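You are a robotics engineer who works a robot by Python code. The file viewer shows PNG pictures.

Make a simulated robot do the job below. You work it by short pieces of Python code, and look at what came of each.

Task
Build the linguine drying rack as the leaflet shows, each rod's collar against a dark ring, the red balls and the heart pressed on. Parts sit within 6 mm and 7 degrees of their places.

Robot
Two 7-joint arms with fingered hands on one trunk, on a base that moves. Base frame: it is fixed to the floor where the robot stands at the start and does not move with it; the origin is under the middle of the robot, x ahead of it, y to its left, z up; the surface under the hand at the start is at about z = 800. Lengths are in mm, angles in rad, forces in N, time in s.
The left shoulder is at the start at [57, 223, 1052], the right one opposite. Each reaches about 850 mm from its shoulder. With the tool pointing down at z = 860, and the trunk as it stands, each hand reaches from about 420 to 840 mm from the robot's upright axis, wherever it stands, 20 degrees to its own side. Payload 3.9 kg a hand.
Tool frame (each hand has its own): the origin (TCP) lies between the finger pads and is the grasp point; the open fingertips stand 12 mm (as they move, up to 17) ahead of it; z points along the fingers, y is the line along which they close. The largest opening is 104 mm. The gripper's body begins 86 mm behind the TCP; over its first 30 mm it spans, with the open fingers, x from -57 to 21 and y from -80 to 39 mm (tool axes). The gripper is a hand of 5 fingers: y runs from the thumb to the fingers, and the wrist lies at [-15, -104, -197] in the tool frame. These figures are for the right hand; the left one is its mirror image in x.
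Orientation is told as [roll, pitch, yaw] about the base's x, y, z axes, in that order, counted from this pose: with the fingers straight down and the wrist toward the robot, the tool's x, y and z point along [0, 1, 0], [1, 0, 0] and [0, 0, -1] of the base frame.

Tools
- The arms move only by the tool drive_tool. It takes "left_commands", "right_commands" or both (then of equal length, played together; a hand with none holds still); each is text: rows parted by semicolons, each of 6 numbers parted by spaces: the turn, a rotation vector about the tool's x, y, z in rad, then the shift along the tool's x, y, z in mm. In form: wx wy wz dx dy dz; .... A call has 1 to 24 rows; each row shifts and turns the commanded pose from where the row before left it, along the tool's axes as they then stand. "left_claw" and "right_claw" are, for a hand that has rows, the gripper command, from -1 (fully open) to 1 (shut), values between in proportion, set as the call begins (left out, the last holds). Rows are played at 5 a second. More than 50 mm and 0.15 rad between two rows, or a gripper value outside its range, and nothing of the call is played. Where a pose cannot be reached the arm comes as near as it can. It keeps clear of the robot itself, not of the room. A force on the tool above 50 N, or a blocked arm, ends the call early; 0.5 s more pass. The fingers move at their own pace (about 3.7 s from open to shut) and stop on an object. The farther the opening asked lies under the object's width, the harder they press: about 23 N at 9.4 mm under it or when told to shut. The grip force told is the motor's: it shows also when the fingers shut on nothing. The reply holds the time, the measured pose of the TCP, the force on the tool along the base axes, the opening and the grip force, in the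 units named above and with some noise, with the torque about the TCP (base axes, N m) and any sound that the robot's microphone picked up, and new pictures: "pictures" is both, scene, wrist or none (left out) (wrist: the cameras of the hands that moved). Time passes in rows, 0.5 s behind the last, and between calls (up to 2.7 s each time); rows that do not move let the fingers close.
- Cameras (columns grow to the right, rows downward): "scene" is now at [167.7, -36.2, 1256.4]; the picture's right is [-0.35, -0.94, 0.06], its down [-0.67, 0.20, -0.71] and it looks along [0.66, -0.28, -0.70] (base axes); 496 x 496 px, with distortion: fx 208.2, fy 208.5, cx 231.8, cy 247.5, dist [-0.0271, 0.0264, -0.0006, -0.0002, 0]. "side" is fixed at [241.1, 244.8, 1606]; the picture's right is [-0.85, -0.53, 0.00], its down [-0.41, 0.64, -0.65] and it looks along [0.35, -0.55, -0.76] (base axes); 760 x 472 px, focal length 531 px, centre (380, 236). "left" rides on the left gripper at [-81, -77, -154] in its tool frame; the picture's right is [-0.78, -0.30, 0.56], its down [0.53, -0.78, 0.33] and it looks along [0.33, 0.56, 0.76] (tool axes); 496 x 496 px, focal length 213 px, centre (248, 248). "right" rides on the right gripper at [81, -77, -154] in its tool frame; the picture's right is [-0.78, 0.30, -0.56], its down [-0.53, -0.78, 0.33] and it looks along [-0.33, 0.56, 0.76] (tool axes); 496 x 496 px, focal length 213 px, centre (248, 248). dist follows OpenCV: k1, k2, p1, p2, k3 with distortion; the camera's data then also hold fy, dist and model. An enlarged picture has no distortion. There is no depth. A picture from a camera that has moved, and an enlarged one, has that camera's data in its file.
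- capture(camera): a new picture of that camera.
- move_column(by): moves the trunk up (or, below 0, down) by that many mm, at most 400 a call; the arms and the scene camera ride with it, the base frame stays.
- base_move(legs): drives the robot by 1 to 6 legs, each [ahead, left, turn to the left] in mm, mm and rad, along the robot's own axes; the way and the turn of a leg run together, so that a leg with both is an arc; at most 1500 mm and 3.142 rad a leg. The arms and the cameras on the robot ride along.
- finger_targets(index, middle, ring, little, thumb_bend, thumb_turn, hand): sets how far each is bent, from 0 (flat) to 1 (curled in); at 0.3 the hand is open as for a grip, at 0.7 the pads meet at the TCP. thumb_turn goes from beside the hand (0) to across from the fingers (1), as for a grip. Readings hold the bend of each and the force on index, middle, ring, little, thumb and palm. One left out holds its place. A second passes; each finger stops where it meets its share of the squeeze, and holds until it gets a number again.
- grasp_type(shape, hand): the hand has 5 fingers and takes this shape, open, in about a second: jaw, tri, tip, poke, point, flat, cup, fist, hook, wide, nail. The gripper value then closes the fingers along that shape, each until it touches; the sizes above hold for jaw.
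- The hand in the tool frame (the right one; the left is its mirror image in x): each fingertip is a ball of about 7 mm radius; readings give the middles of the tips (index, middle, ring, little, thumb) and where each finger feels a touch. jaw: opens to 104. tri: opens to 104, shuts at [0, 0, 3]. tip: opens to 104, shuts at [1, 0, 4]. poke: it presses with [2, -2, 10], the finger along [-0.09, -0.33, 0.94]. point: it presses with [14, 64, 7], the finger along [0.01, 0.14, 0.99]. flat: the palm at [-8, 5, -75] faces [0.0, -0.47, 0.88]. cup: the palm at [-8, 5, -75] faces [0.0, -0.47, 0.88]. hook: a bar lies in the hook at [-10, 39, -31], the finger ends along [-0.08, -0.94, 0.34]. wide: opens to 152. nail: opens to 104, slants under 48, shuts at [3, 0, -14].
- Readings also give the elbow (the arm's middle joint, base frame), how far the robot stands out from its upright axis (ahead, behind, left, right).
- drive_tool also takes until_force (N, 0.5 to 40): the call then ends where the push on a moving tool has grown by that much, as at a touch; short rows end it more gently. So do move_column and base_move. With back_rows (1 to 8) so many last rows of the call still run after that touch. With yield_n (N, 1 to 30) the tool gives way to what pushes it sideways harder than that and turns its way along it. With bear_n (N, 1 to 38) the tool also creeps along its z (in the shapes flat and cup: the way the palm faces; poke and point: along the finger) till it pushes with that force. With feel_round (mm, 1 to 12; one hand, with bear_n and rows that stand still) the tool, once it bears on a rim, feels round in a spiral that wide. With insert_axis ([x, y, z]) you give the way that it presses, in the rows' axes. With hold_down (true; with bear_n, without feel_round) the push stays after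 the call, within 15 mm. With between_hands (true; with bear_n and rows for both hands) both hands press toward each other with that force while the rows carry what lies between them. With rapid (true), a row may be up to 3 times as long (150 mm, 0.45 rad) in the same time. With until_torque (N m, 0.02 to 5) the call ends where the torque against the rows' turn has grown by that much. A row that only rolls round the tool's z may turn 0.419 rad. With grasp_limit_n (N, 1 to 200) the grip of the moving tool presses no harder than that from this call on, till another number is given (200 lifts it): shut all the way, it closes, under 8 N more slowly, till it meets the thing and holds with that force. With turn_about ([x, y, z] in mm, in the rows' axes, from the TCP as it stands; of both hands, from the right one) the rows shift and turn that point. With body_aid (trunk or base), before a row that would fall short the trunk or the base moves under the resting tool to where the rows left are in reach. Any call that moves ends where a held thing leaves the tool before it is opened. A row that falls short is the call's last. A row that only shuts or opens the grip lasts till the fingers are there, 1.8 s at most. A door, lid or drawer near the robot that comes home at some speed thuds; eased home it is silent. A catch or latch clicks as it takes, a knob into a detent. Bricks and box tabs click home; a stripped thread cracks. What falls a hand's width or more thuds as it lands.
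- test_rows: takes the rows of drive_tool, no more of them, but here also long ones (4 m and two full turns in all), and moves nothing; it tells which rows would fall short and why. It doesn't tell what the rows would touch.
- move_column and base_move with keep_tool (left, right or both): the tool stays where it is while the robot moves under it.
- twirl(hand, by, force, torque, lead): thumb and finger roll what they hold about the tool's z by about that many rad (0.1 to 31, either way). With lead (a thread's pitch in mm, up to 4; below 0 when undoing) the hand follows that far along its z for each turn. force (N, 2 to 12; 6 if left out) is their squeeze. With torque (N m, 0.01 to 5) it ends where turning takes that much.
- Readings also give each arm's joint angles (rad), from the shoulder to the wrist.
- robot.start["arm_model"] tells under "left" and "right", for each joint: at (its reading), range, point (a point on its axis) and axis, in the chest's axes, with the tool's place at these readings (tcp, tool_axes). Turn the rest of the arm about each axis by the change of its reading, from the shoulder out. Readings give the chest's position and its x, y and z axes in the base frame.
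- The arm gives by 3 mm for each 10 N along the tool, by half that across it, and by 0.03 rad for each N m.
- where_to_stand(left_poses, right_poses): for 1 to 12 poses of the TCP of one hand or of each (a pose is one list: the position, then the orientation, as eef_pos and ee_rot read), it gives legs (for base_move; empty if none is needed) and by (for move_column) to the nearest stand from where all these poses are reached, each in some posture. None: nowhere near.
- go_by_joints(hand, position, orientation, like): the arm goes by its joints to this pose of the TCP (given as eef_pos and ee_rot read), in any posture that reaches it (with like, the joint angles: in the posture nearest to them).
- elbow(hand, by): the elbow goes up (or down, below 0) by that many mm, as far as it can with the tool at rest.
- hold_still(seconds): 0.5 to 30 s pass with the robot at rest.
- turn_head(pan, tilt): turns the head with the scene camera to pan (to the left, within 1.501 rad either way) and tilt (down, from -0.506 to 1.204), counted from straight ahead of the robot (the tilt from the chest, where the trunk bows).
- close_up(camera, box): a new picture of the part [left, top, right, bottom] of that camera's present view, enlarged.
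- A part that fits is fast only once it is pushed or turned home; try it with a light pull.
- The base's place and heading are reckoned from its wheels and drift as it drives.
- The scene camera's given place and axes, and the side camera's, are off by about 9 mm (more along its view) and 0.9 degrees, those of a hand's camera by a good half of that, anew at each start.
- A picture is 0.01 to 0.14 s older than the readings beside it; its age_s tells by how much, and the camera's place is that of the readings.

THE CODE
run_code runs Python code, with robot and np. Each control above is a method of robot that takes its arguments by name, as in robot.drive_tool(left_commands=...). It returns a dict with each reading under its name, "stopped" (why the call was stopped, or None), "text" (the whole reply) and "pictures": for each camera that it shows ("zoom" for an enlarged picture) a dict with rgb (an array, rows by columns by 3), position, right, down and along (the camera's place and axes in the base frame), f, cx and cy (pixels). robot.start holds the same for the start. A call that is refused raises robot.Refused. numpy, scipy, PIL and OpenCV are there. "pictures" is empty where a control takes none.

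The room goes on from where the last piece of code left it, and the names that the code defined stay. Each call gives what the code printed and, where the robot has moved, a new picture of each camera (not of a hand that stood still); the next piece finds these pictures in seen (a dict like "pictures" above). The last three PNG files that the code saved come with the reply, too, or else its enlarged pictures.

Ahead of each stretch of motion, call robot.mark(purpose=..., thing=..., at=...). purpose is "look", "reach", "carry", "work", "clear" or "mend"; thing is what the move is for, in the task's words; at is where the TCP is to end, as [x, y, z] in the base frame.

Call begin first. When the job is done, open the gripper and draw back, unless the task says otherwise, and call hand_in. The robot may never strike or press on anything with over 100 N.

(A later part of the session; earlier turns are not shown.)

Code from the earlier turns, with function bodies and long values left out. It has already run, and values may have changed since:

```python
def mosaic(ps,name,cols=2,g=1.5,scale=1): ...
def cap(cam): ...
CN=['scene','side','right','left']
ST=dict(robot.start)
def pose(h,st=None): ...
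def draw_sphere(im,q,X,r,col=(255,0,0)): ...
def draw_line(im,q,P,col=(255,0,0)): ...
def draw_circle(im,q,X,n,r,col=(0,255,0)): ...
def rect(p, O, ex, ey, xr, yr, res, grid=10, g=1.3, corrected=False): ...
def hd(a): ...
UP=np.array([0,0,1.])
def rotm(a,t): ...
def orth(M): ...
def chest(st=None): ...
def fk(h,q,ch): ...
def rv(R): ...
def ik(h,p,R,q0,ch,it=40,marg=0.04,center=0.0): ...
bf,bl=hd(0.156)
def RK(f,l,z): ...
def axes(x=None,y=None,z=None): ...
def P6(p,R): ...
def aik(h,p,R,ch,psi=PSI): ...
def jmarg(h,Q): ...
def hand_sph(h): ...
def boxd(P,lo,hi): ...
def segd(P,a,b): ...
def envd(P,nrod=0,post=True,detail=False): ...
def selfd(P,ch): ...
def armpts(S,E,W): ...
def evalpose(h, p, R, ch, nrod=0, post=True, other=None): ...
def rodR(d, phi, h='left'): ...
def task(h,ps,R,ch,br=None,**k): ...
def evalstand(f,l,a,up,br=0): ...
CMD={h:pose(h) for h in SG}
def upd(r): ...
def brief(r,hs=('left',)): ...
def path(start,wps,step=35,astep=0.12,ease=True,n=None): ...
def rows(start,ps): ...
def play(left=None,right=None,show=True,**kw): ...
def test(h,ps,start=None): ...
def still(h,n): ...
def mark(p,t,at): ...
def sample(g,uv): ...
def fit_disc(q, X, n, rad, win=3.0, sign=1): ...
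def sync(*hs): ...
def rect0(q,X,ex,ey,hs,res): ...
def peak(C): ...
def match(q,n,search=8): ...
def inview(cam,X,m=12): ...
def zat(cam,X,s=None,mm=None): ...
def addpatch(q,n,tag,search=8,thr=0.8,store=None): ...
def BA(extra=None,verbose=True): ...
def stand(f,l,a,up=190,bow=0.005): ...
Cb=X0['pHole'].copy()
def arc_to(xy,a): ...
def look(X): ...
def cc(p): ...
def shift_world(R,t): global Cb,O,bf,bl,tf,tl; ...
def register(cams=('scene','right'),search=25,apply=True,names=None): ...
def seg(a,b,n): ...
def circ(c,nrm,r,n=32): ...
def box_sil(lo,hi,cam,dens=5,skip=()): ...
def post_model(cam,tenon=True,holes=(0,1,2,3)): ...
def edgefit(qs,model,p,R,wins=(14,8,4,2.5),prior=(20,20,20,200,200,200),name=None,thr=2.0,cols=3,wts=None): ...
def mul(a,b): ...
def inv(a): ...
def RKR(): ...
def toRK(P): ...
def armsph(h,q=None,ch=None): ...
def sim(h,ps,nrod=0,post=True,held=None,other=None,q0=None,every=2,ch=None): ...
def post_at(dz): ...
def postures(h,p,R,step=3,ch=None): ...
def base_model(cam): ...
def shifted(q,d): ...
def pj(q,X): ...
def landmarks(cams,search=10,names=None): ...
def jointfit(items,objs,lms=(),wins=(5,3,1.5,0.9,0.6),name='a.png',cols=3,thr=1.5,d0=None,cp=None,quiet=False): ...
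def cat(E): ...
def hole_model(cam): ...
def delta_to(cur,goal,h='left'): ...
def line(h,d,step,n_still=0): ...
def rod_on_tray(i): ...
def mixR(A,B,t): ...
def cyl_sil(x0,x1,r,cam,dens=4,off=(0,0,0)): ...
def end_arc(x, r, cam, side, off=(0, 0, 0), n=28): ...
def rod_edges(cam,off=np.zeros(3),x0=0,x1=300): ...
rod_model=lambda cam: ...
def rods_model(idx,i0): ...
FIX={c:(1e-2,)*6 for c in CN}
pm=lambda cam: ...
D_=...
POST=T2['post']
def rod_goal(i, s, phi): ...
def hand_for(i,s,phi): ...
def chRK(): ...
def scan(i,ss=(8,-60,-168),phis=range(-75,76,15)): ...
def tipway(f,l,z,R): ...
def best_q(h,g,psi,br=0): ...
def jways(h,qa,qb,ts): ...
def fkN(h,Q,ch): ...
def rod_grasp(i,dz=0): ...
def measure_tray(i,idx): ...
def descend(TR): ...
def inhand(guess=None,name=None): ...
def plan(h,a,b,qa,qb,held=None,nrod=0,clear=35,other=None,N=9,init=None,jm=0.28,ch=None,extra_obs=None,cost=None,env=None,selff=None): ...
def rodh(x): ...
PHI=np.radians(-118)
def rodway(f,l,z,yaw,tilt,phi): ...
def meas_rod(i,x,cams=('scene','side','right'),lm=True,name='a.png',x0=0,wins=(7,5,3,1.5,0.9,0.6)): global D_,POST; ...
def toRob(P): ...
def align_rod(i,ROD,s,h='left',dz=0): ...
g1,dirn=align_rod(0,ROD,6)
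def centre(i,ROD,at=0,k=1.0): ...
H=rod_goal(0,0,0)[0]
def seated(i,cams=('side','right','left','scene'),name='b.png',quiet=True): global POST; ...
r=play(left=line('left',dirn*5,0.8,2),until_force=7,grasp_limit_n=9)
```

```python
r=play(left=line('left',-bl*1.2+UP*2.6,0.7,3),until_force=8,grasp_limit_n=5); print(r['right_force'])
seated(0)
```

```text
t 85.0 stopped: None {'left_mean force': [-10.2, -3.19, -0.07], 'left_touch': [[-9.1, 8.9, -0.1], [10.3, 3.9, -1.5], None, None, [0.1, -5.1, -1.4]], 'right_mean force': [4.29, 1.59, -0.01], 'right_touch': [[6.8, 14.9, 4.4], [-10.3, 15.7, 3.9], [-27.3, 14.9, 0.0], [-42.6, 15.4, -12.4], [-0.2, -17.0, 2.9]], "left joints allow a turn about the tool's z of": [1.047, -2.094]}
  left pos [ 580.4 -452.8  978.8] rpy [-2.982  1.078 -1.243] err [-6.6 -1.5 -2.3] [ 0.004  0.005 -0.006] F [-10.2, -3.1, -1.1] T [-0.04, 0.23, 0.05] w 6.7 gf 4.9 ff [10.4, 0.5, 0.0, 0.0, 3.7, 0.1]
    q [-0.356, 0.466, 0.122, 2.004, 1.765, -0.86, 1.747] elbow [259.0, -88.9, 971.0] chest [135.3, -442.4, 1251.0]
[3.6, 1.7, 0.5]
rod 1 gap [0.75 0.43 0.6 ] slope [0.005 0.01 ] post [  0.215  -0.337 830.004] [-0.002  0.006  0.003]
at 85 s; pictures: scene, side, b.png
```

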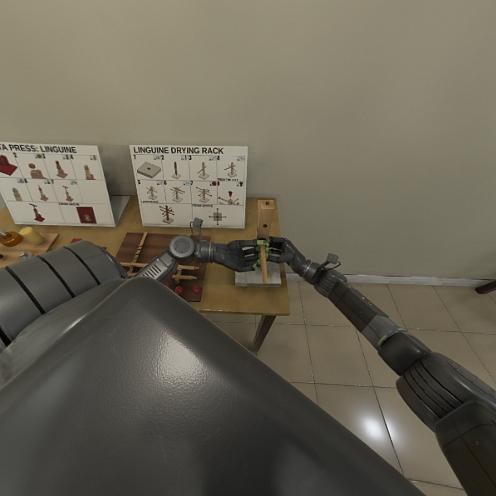

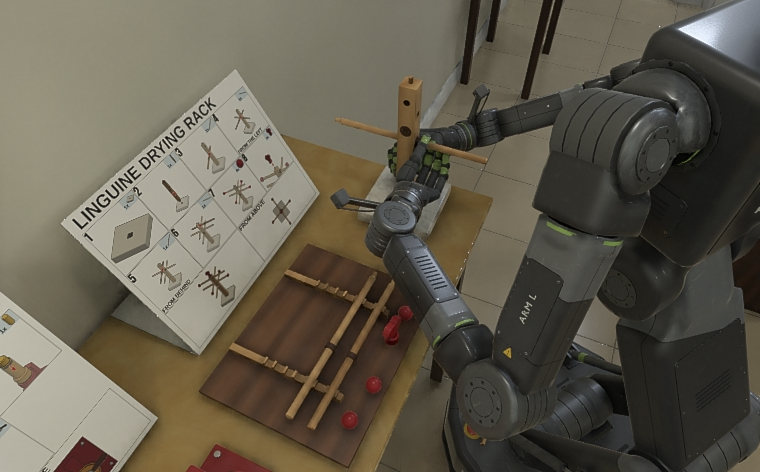

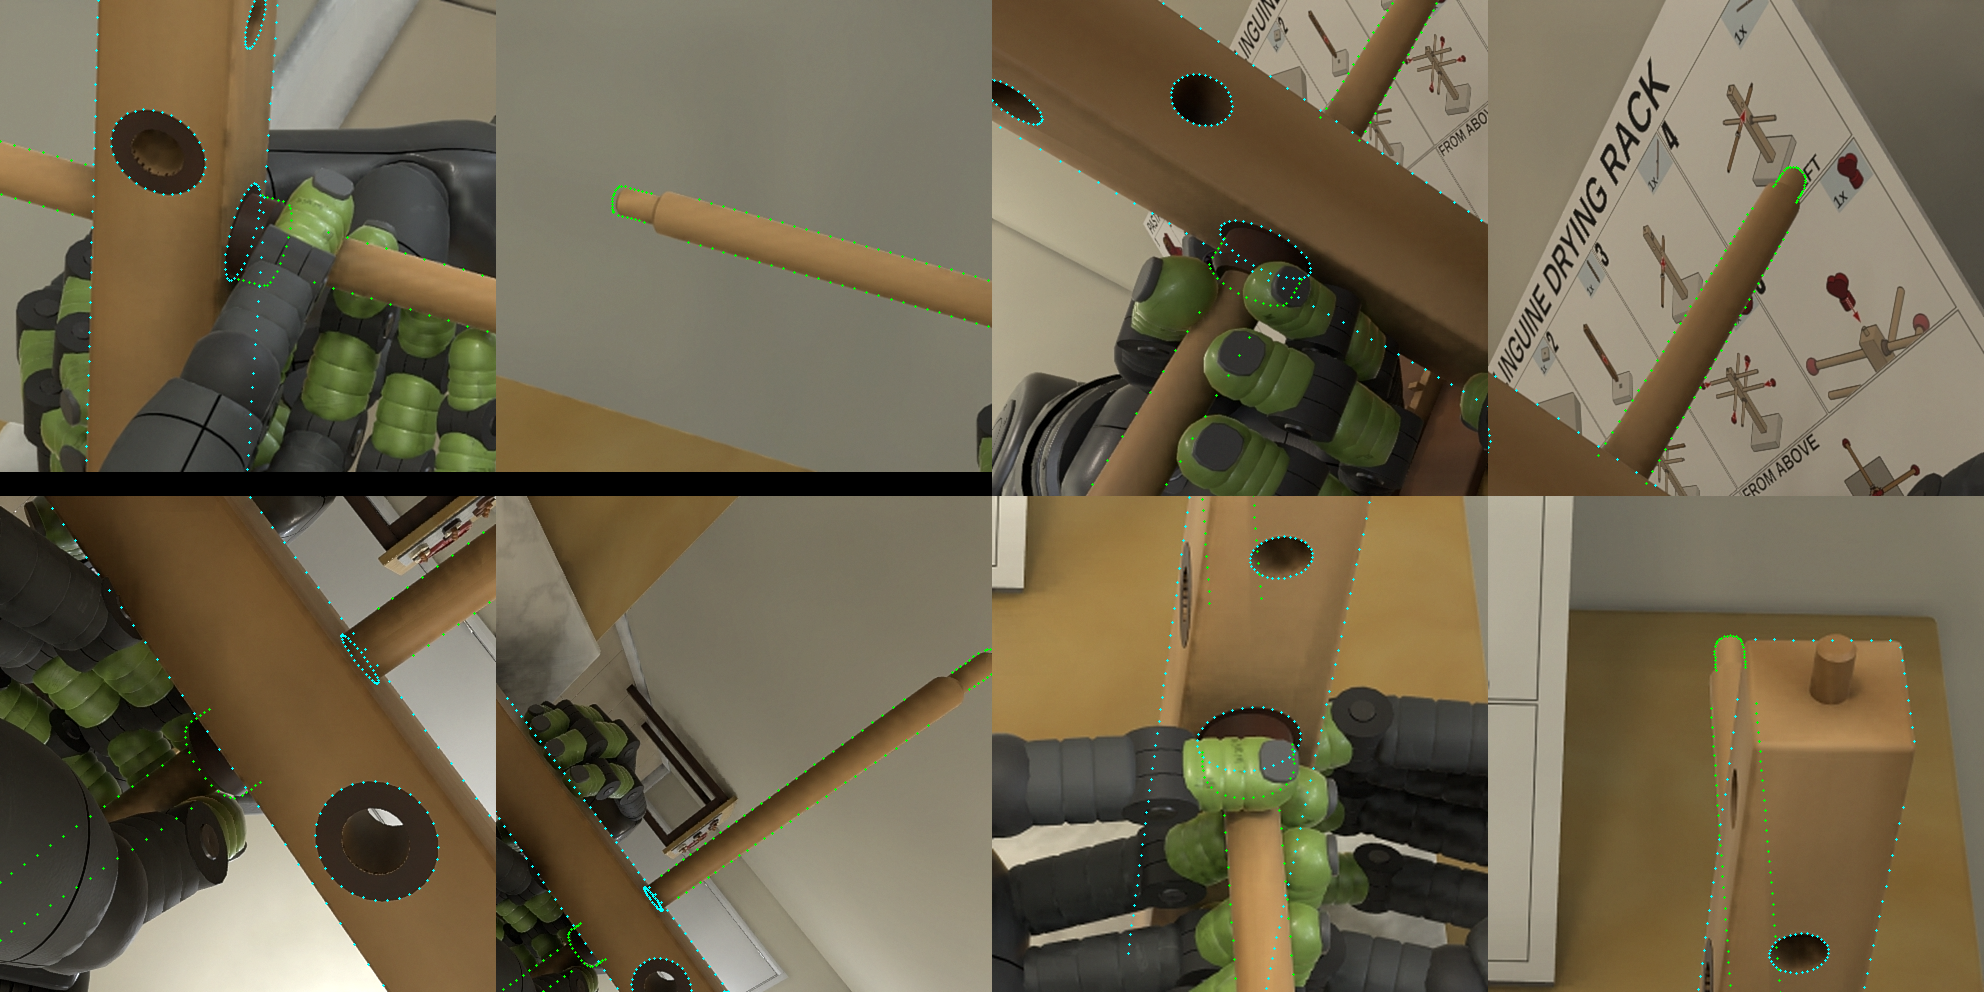

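```python
p,R=pose('left'); off=np.array([3.3,0,1.5])
ROD=rod_goal(0,-168,PHI); x_=mul(inv((p,R)),ROD); a=-x_[0][0]/x_[1][0,0]; print('rod in hand by pose',x_[0]+a*x_[1][:,0],a,x_[1][:,0])
c0=CMD['left']; b=(p+off-dirn*2,c0[1])
g=(p+off-dirn*22-R[:,2]*7.5-R[:,1]*0.3,c0[1]@rotm([0,0,1],-0.025))
r=play(left=[b],show=False)
r=play(left=path(b,[g],step=8,ease=False),left_claw=0.55)
p,R=pose('left'); x_=mul(inv((p,R)),ROD); a=-x_[0][0]/x_[1][0,0]; print('rod in hand by pose',x_[0]+a*x_[1][:,0],a,x_[1][:,0])
cap('left'); w=ROD; qa=zat('left',w[0]+w[1]@[180,0,0],110); qb=zat('left',w[0]+w[1]@[70,0,0],170)
def rm2(cam):
    P,T=rod_edges(cam,x1=205); k=(P[:,0]<128)|(P[:,0]>170); return P[k],T[k]
T,_=jointfit([(qa,{'r':rm2}),(qb,{'r':rm2})],{'r':w+((5,10,10,.1,30,30),)},cp=FIX,quiet=True,wins=(6,4,3,1.5,.9,.6))
x_=mul(inv((p,R)),T['r']); a=-x_[0][0]/x_[1][0,0]; print('rod in hand by camera',x_[0]+a*x_[1][:,0],a,x_[1][:,0])
```

```text
rod in hand by pose [ 0.    -2.412 -1.444] 186.24625728116933 [ 0.997 -0.081  0.015]
t 86.5 stopped: None {'right_touch': [[5.4, 14.8, 4.0], [-10.8, 14.2, 3.9], [-26.7, 14.5, -0.2], [-42.6, 16.0, -12.5], [-0.1, -17.4, 3.0]], "left joints allow a turn about the tool's z of": [1.047, -2.094]}
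  left pos [ 558.7 -449.6  975.7] rpy [-3.012  1.081 -1.273] err [-2.3  0.  -1.4] [ 0.006 -0.003  0.002] F [0.4, 0.1, -0.6] T [0.01, 0.03, 0.02] w 20.7 gf 0.1 ff [0.0, 0.0, 0.0, 0.0, 0.0, 0.0]
    q [-0.426, 0.45, 0.133, 2.051, 1.772, -0.855, 1.728] elbow [241.6, -83.4, 977.1] chest [138.3, -441.4, 1251.5]
rod in hand by pose [ 0.    -2.112  5.928] 207.16814846608762 [ 0.998 -0.067  0.011]
rod in hand by camera [0.    1.964 8.721] 203.24881913595573 [ 0.998 -0.063  0.013]
at 87 s; pictures: scene, left, side, a.png
```

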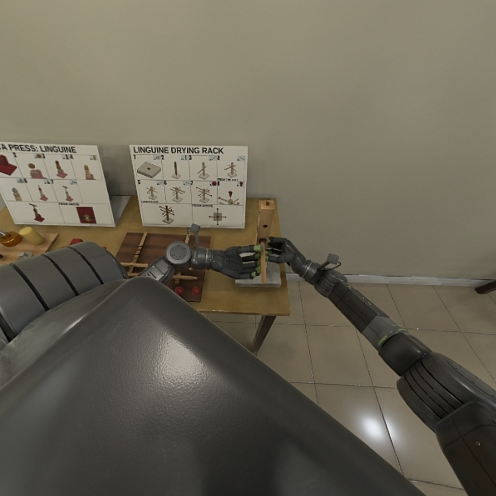

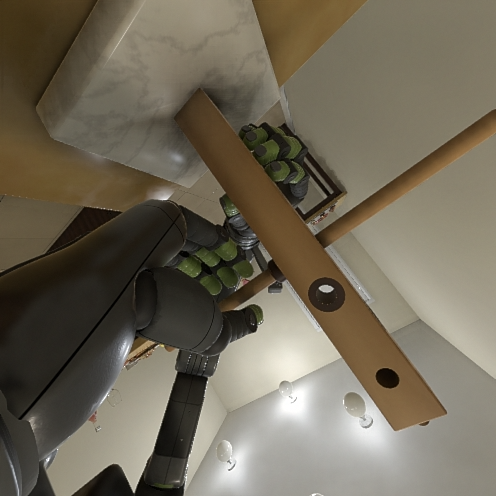

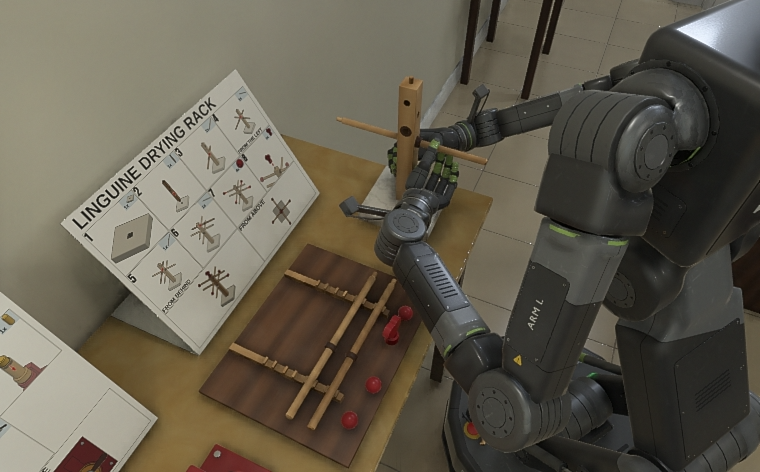

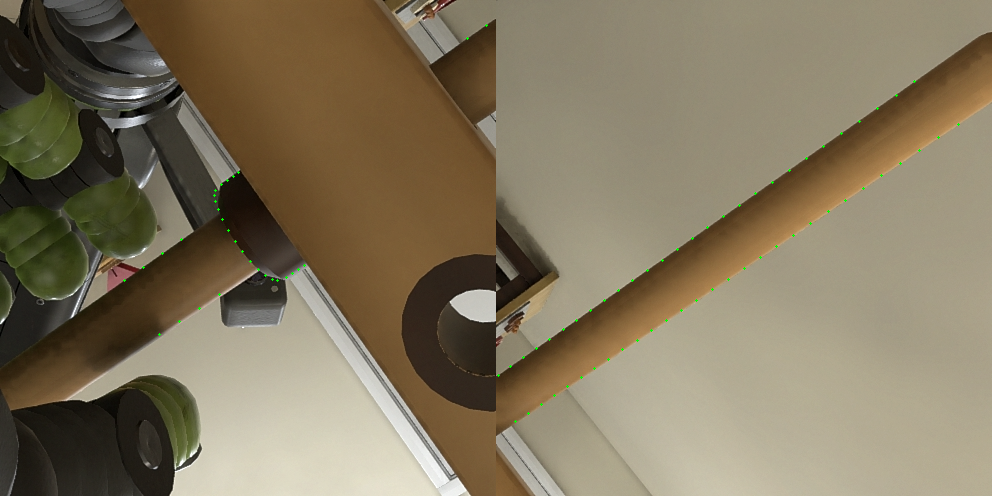

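```python
g=(CMD['left'][0]+R[:,2]*1.0,CMD['left'][1])
r=play(left=[g]*2,left_claw=1.0,grasp_limit_n=22)
if abs(r['left_touch'][4][2]-2.5)<2.2:
    r=play(left=line('left',dirn*14,2.0,1),until_force=15); print(r['right_force'])
seated(0)
```

```text
t 88.1 stopped: None {'left_touch': [[-6.5, 5.6, 3.6], [11.1, 4.0, 3.5], [27.3, 2.6, 2.4], None, [0.9, -7.1, 2.4]], 'right_touch': [[6.1, 14.7, 4.3], [-10.5, 14.8, 3.7], [-27.3, 14.6, 0.1], [-43.0, 14.2, -12.7], [0.0, -16.4, 2.8]], "left joints allow a turn about the tool's z of": [1.047, -2.094]}
  left pos [ 558.8 -449.7  976.2] rpy [-3.006  1.078 -1.269] err [-2.3  0.8 -1.4] [ 0.004 -0.006  0.001] F [-0.1, 1.0, 1.4] T [0.01, -0.09, 0.05] w 4.0 gf 21.6 ff [11.3, 4.2, 4.7, 0.0, 22.0, 0.0]
    q [-0.424, 0.45, 0.133, 2.051, 1.772, -0.853, 1.726] elbow [241.6, -83.4, 977.1] chest [138.3, -441.4, 1251.5]
t 90.2 stopped: None {'left_touch': [[-4.3, 5.7, 4.0], [9.6, 4.3, 4.5], [28.2, 2.5, 1.9], None, [3.1, -6.4, 2.2]], 'right_touch': [[5.8, 16.4, 3.8], [-10.3, 14.8, 4.8], [-27.1, 14.6, 0.2], [-42.8, 15.8, -13.7], [-0.4, -15.7, 2.7]], "left joints allow a turn about the tool's z of": [1.047, -2.094]}
  left pos [ 565.5 -449.4  975.1] rpy [-3.01   1.077 -1.282] err [-9.4 -1.1 -2.5] [ 0.002 -0.005 -0.008] F [-13.7, -0.7, 2.6] T [-0.04, -0.08, -0.05] w 2.5 gf 22.4 ff [11.5, 4.2, 4.8, 0.0, 22.9, 0.0]
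    q [-0.393, 0.463, 0.131, 2.021, 1.785, -0.873, 1.726] elbow [249.7, -84.6, 972.4] chest [134.9, -441.5, 1250.9]
[8.0, 2.9, 1.5]
rod 1 gap [ 0.47 -0.48  0.32] slope [ 0.003 -0.002] post [  0.517  -0.449 830.27 ] [-0.002  0.016  0.003]
at 90 s; pictures: scene, left, side, b.png
```

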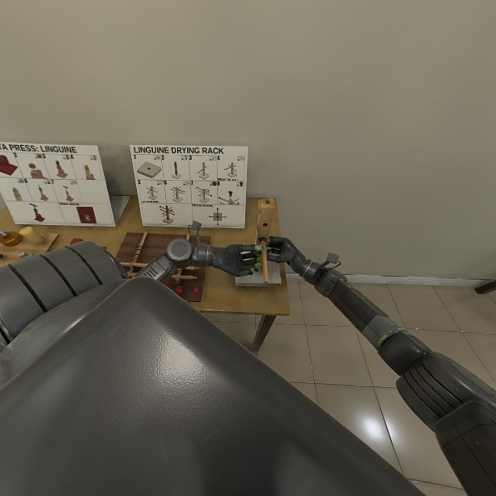

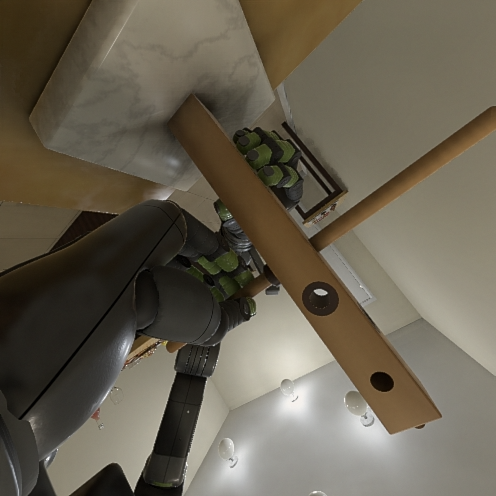

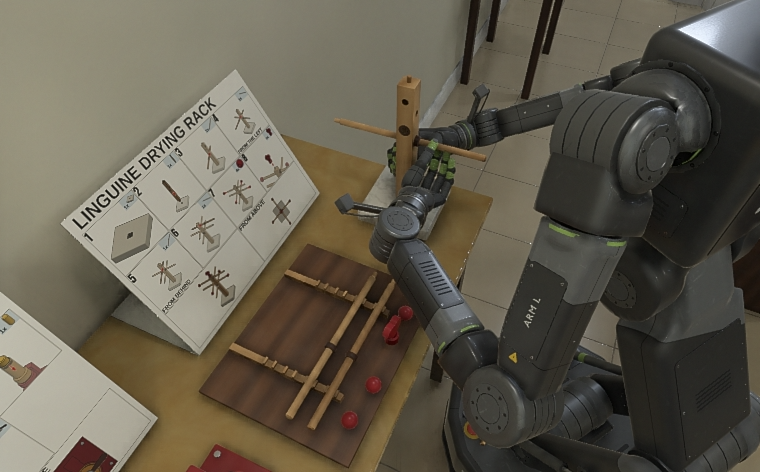

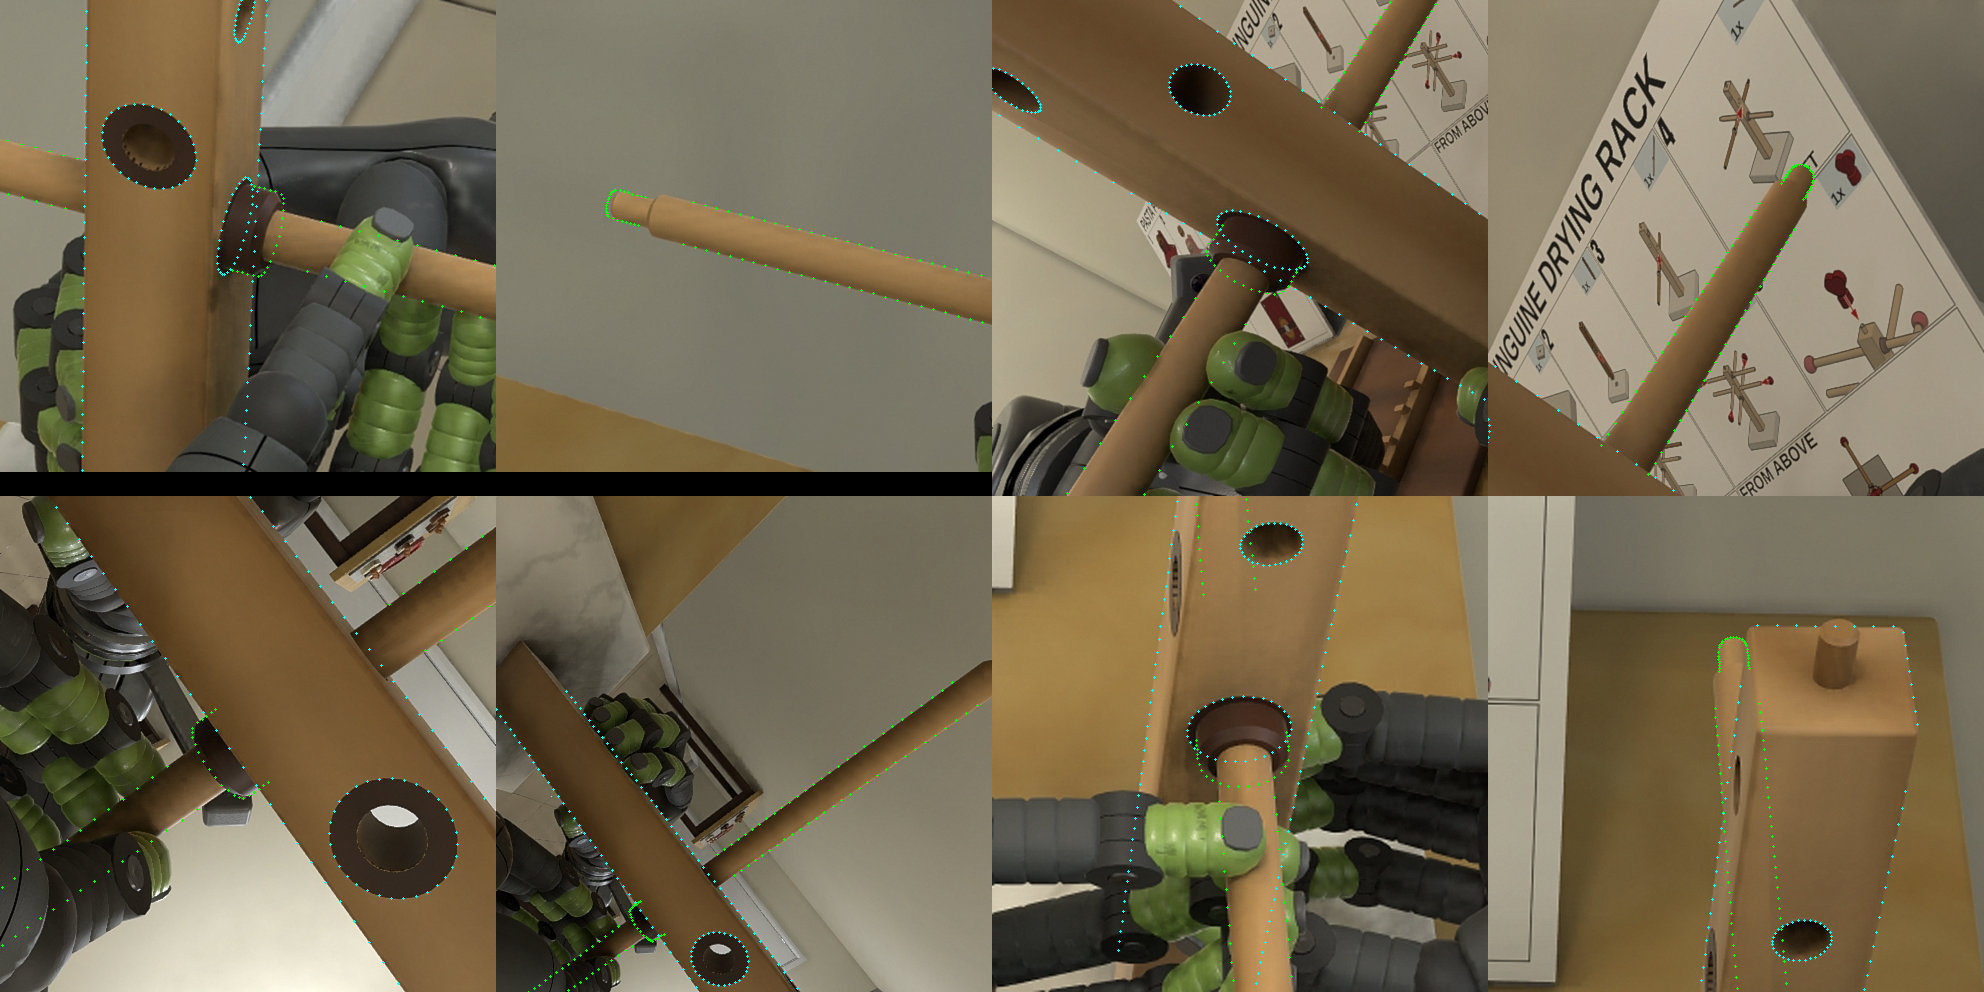

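```python
r=play(left=line('left',-dirn*18,4.5,2),grasp_limit_n=12); print(r['right_force'])
seated(0)
```

```text
t 91.8 stopped: None {'left_mean force': [0.59, 0.78, 1.05], 'left_touch': [[-6.5, 4.7, 4.2], [11.1, 4.3, 3.7], [27.3, 2.2, 1.9], None, [-0.7, -7.1, 3.9]], 'right_mean force': [1.3, 0.46, 1.54], 'right_touch': [[5.8, 15.1, 4.0], [-11.2, 14.8, 3.8], [-27.6, 14.8, -0.7], [-42.9, 14.8, -12.7], [-0.4, -17.5, 3.0]], "left joints allow a turn about the tool's z of": [1.047, -2.094]}
  left pos [ 553.6 -450.7  975.9] rpy [-3.007  1.076 -1.269] err [-3.6  0.5 -1.7] [ 0.002 -0.006  0.002] F [0.6, 0.3, 1.6] T [0.01, -0.12, 0.01] w 3.3 gf 12.4 ff [6.7, 1.4, 3.0, 0.0, 12.5, 0.0]
    q [-0.435, 0.447, 0.127, 2.061, 1.765, -0.846, 1.726] elbow [236.2, -84.7, 974.2] chest [137.4, -440.5, 1250.0]
[1.5, 0.6, 2.5]
rod 1 gap [ 5.57 -0.44 -0.38] slope [-0.005 -0.023] post [  0.069  -0.408 830.036] [-0.003  0.003  0.004]
at 92 s; pictures: scene, left, side, b.png
```

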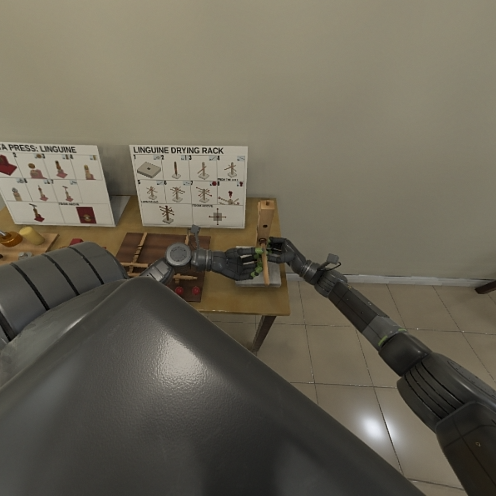

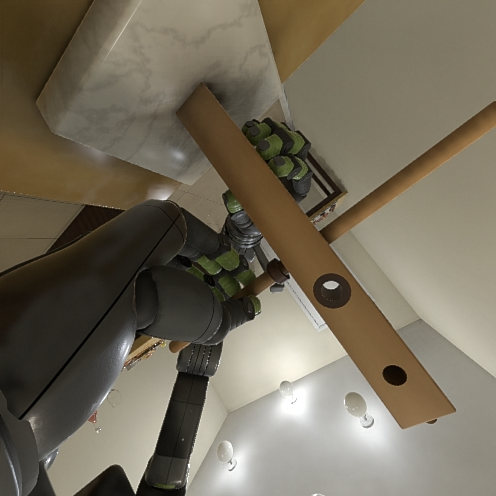

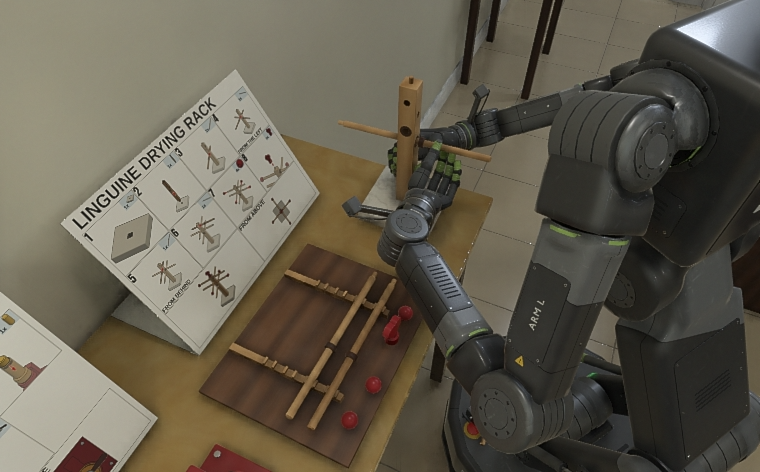

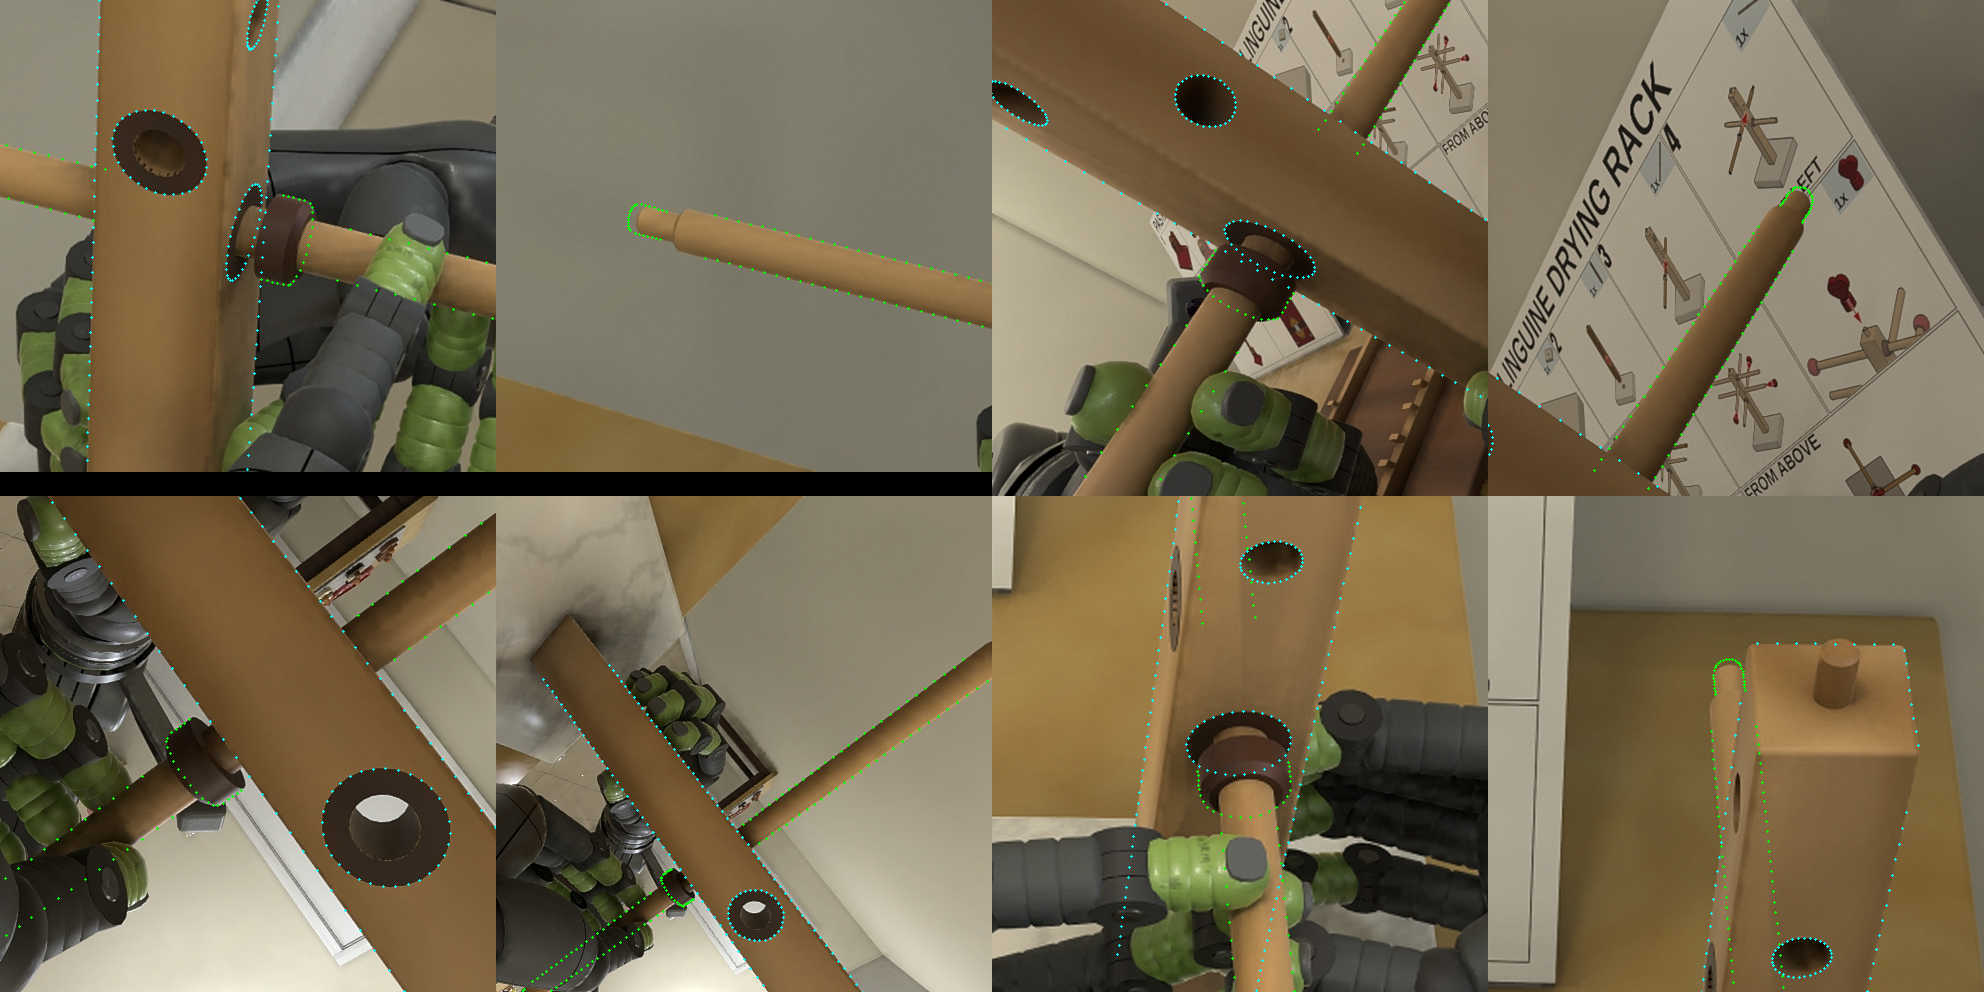

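```python
r=play(left=line('left',dirn*8.5-UP*0.5,2.2,1),until_force=5)
mark('clear','rod 1',CMD['left'][0]-CMD['left'][1][:,2]*30)
c0=CMD['left']; b=(c0[0]-c0[1][:,2]*28+UP*6,c0[1]); g=rod_grasp(1,40)
W,Q=plan('left',b,g,ST['left_joint angles'],best_q('left',g,62),clear=35,nrod=1)
pl=path(c0,[b]+W,step=36,astep=0.135); ql=sim('left',pl,every=3,nrod=1); print(len(pl)); test('left',pl)
```

```text
t 93.0 stopped: None {'left_touch': [[-7.1, 6.3, 4.6], [11.7, 4.8, 4.4], [26.4, 1.8, 2.4], None, [-0.1, -6.8, 3.6]], 'right_touch': [[6.3, 15.2, 4.0], [-11.2, 15.2, 3.9], [-27.1, 15.2, 0.3], [-42.7, 14.7, -12.8], [0.1, -16.8, 3.3]], "left joints allow a turn about the tool's z of": [1.047, -2.094]}
  left pos [ 560.5 -449.8  976. ] rpy [-3.009  1.079 -1.276] err [-5.  -0.  -1.1] [ 0.004 -0.005 -0.003] F [-4.2, -1.9, 0.0] T [-0.01, -0.05, -0.01] w 3.6 gf 12.4 ff [7.4, 2.1, 2.4, 0.0, 11.4, 0.0]
    q [-0.415, 0.456, 0.131, 2.04, 1.778, -0.859, 1.724] elbow [242.0, -85.7, 977.0] chest [134.6, -441.0, 1251.2]
plan cost 5.1, lack of room 0.4, joint margin 0.28, length 386
0 [-48.  20. 972.] [-0.43  0.46  0.17  2.01  1.83 -0.89  1.69] m0.50  [(3, 'rod1', 6), (13, 'post', 11), (20, 'other', 11)]
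3 [-45.  76. 953.] [-0.53  0.58  0.31  2.02  1.77 -0.99  1.52] m0.49  [(48, 'post', 6), (58, 'tray', 17), (60, 'rod1', 10)]
6 [-40. 133. 935.] [-0.64  0.67  0.46  2.05  1.65 -1.06  1.34] m0.46  [(43, 'tray', 13), (63, 'heart', 17), (77, 'table', 13)]
9 [-34. 190. 919.] [-0.76  0.71  0.61  2.09  1.48 -1.11  1.16] m0.40  [(38, 'tray', 13), (59, 'heart', 13), (73, 'table', 13)]
12 [-26. 251. 907.] [-0.85  0.69  0.75  2.15  1.28 -1.15  0.95] m0.31  [(40, 'tray', 9), (58, 'heart', 9), (75, 'table', 9)]
15 [-17. 313. 897.] [-0.9   0.62  0.84  2.2   1.05 -1.14  0.71] m0.25  [(39, 'tray', 8), (59, 'heart', 10), (74, 'table', 8)]
18 [-12. 373. 888.] [-0.93  0.5   0.87  2.24  0.78 -1.08  0.44] m0.22  [(39, 'tray', 7), (74, 'heart', 10), (74, 'table', 7)]
20 [-15. 392. 870.] [-0.9   0.41  0.84  2.22  0.66 -1.02  0.32] m0.25  [(21, 'tray', 10), (56, 'table', 10), (75, 'heart', 14)]
21
every row is in reach
at 93 s; pictures: scene, left, side
```

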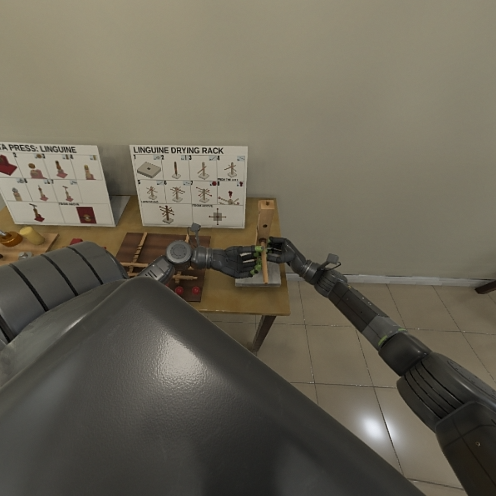

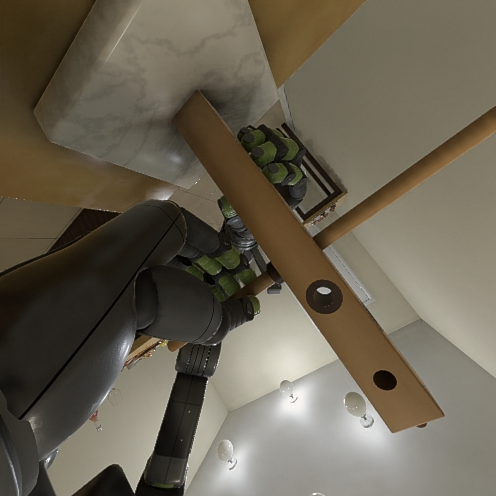

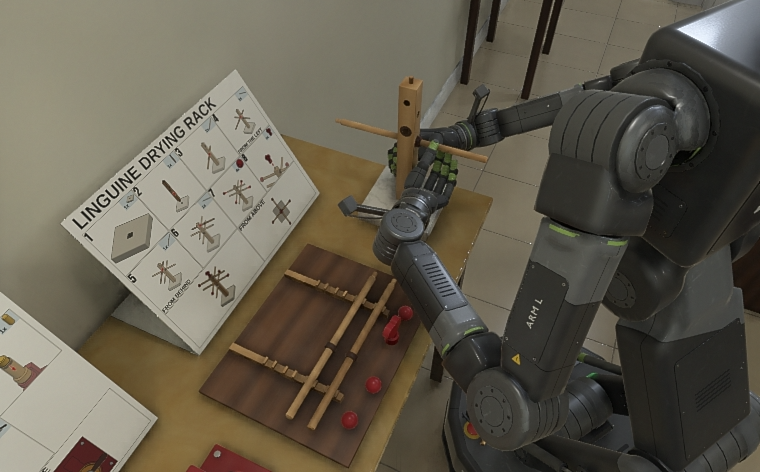

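```python
r=play(left=still('left',1),left_claw=0.55)
mark('reach','rod 2',rod_grasp(1)[0]); r=play(left=pl+[pl[-1]]); print(r['right_force'])
for c in CN: cap(c)
TR=measure_tray(1,[0,1]); seated(0,cams=('side','right'))
```

```text
t 95.2 stopped: None {'left_mean force': [-0.77, -0.2, 0.08], 'right_mean force': [1.74, 0.19, 1.15], 'right_touch': [[6.7, 13.9, 4.1], [-10.8, 14.3, 4.8], [-27.0, 15.4, 0.0], [-43.2, 14.7, -11.8], [0.6, -17.0, 3.2]], "left joints allow a turn about the tool's z of": [1.047, -2.094]}
  left pos [ 561.9 -450.1  975.7] rpy [-3.012  1.078 -1.272] err [-3.6 -0.3 -1.4] [ 0.003 -0.004  0.003] F [1.0, 0.7, -0.8] T [0.0, 0.03, 0.03] w 23.5 gf 0.0 ff [0.0, 0.1, 0.0, 0.1, 0.1, 0.0]
    q [-0.415, 0.456, 0.129, 2.042, 1.775, -0.855, 1.728] elbow [242.0, -85.7, 977.0] chest [135.1, -440.9, 1251.3]
t 100.9 stopped: None {'right_touch': [[6.2, 15.2, 4.3], [-11.4, 15.6, 3.7], [-26.9, 15.0, 0.2], [-42.6, 15.2, -11.4], [-0.1, -16.7, 3.1]], "left joints allow a turn about the tool's z of": [3.84, -4.712]}
  left pos [533.9 -60.5 869.7] rpy [-0.001 -0.002  0.117] err [-2.8  0.  -0.1] [-0.001 -0.002 -0.004] F [0.1, -0.7, -0.3] T [-0.02, 0.0, -0.01] w 23.8 gf 0.1 ff [0.0, 0.0, 0.0, 0.0, 0.1, 0.1]
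    q [-0.874, 0.358, 0.866, 2.231, 0.677, -1.044, 0.244] elbow [126.9, -42.5, 1050.1] chest [137.2, -439.8, 1252.2]
[2.6, 0.8, 2.1]
rods [ 1.63 -0.36 -0.46  2.11  0.06 -1.7 ] sd [0.13 0.12 0.36 2.84 2.8  0.85]
{'left': [0.0, -0.0, 0.0, 0.0, -0.0, -0.0]}
in hand frame [ 1.347  1.977 41.426] [ 0.004  0.001 -0.005]
rod 1 gap [-0.46  0.26  0.49] slope [-0.001  0.   ] post [ -0.043  -0.355 830.075] [-0.003  0.003  0.001]
at 101 s; pictures: scene, left, side, c.png, b.png
```

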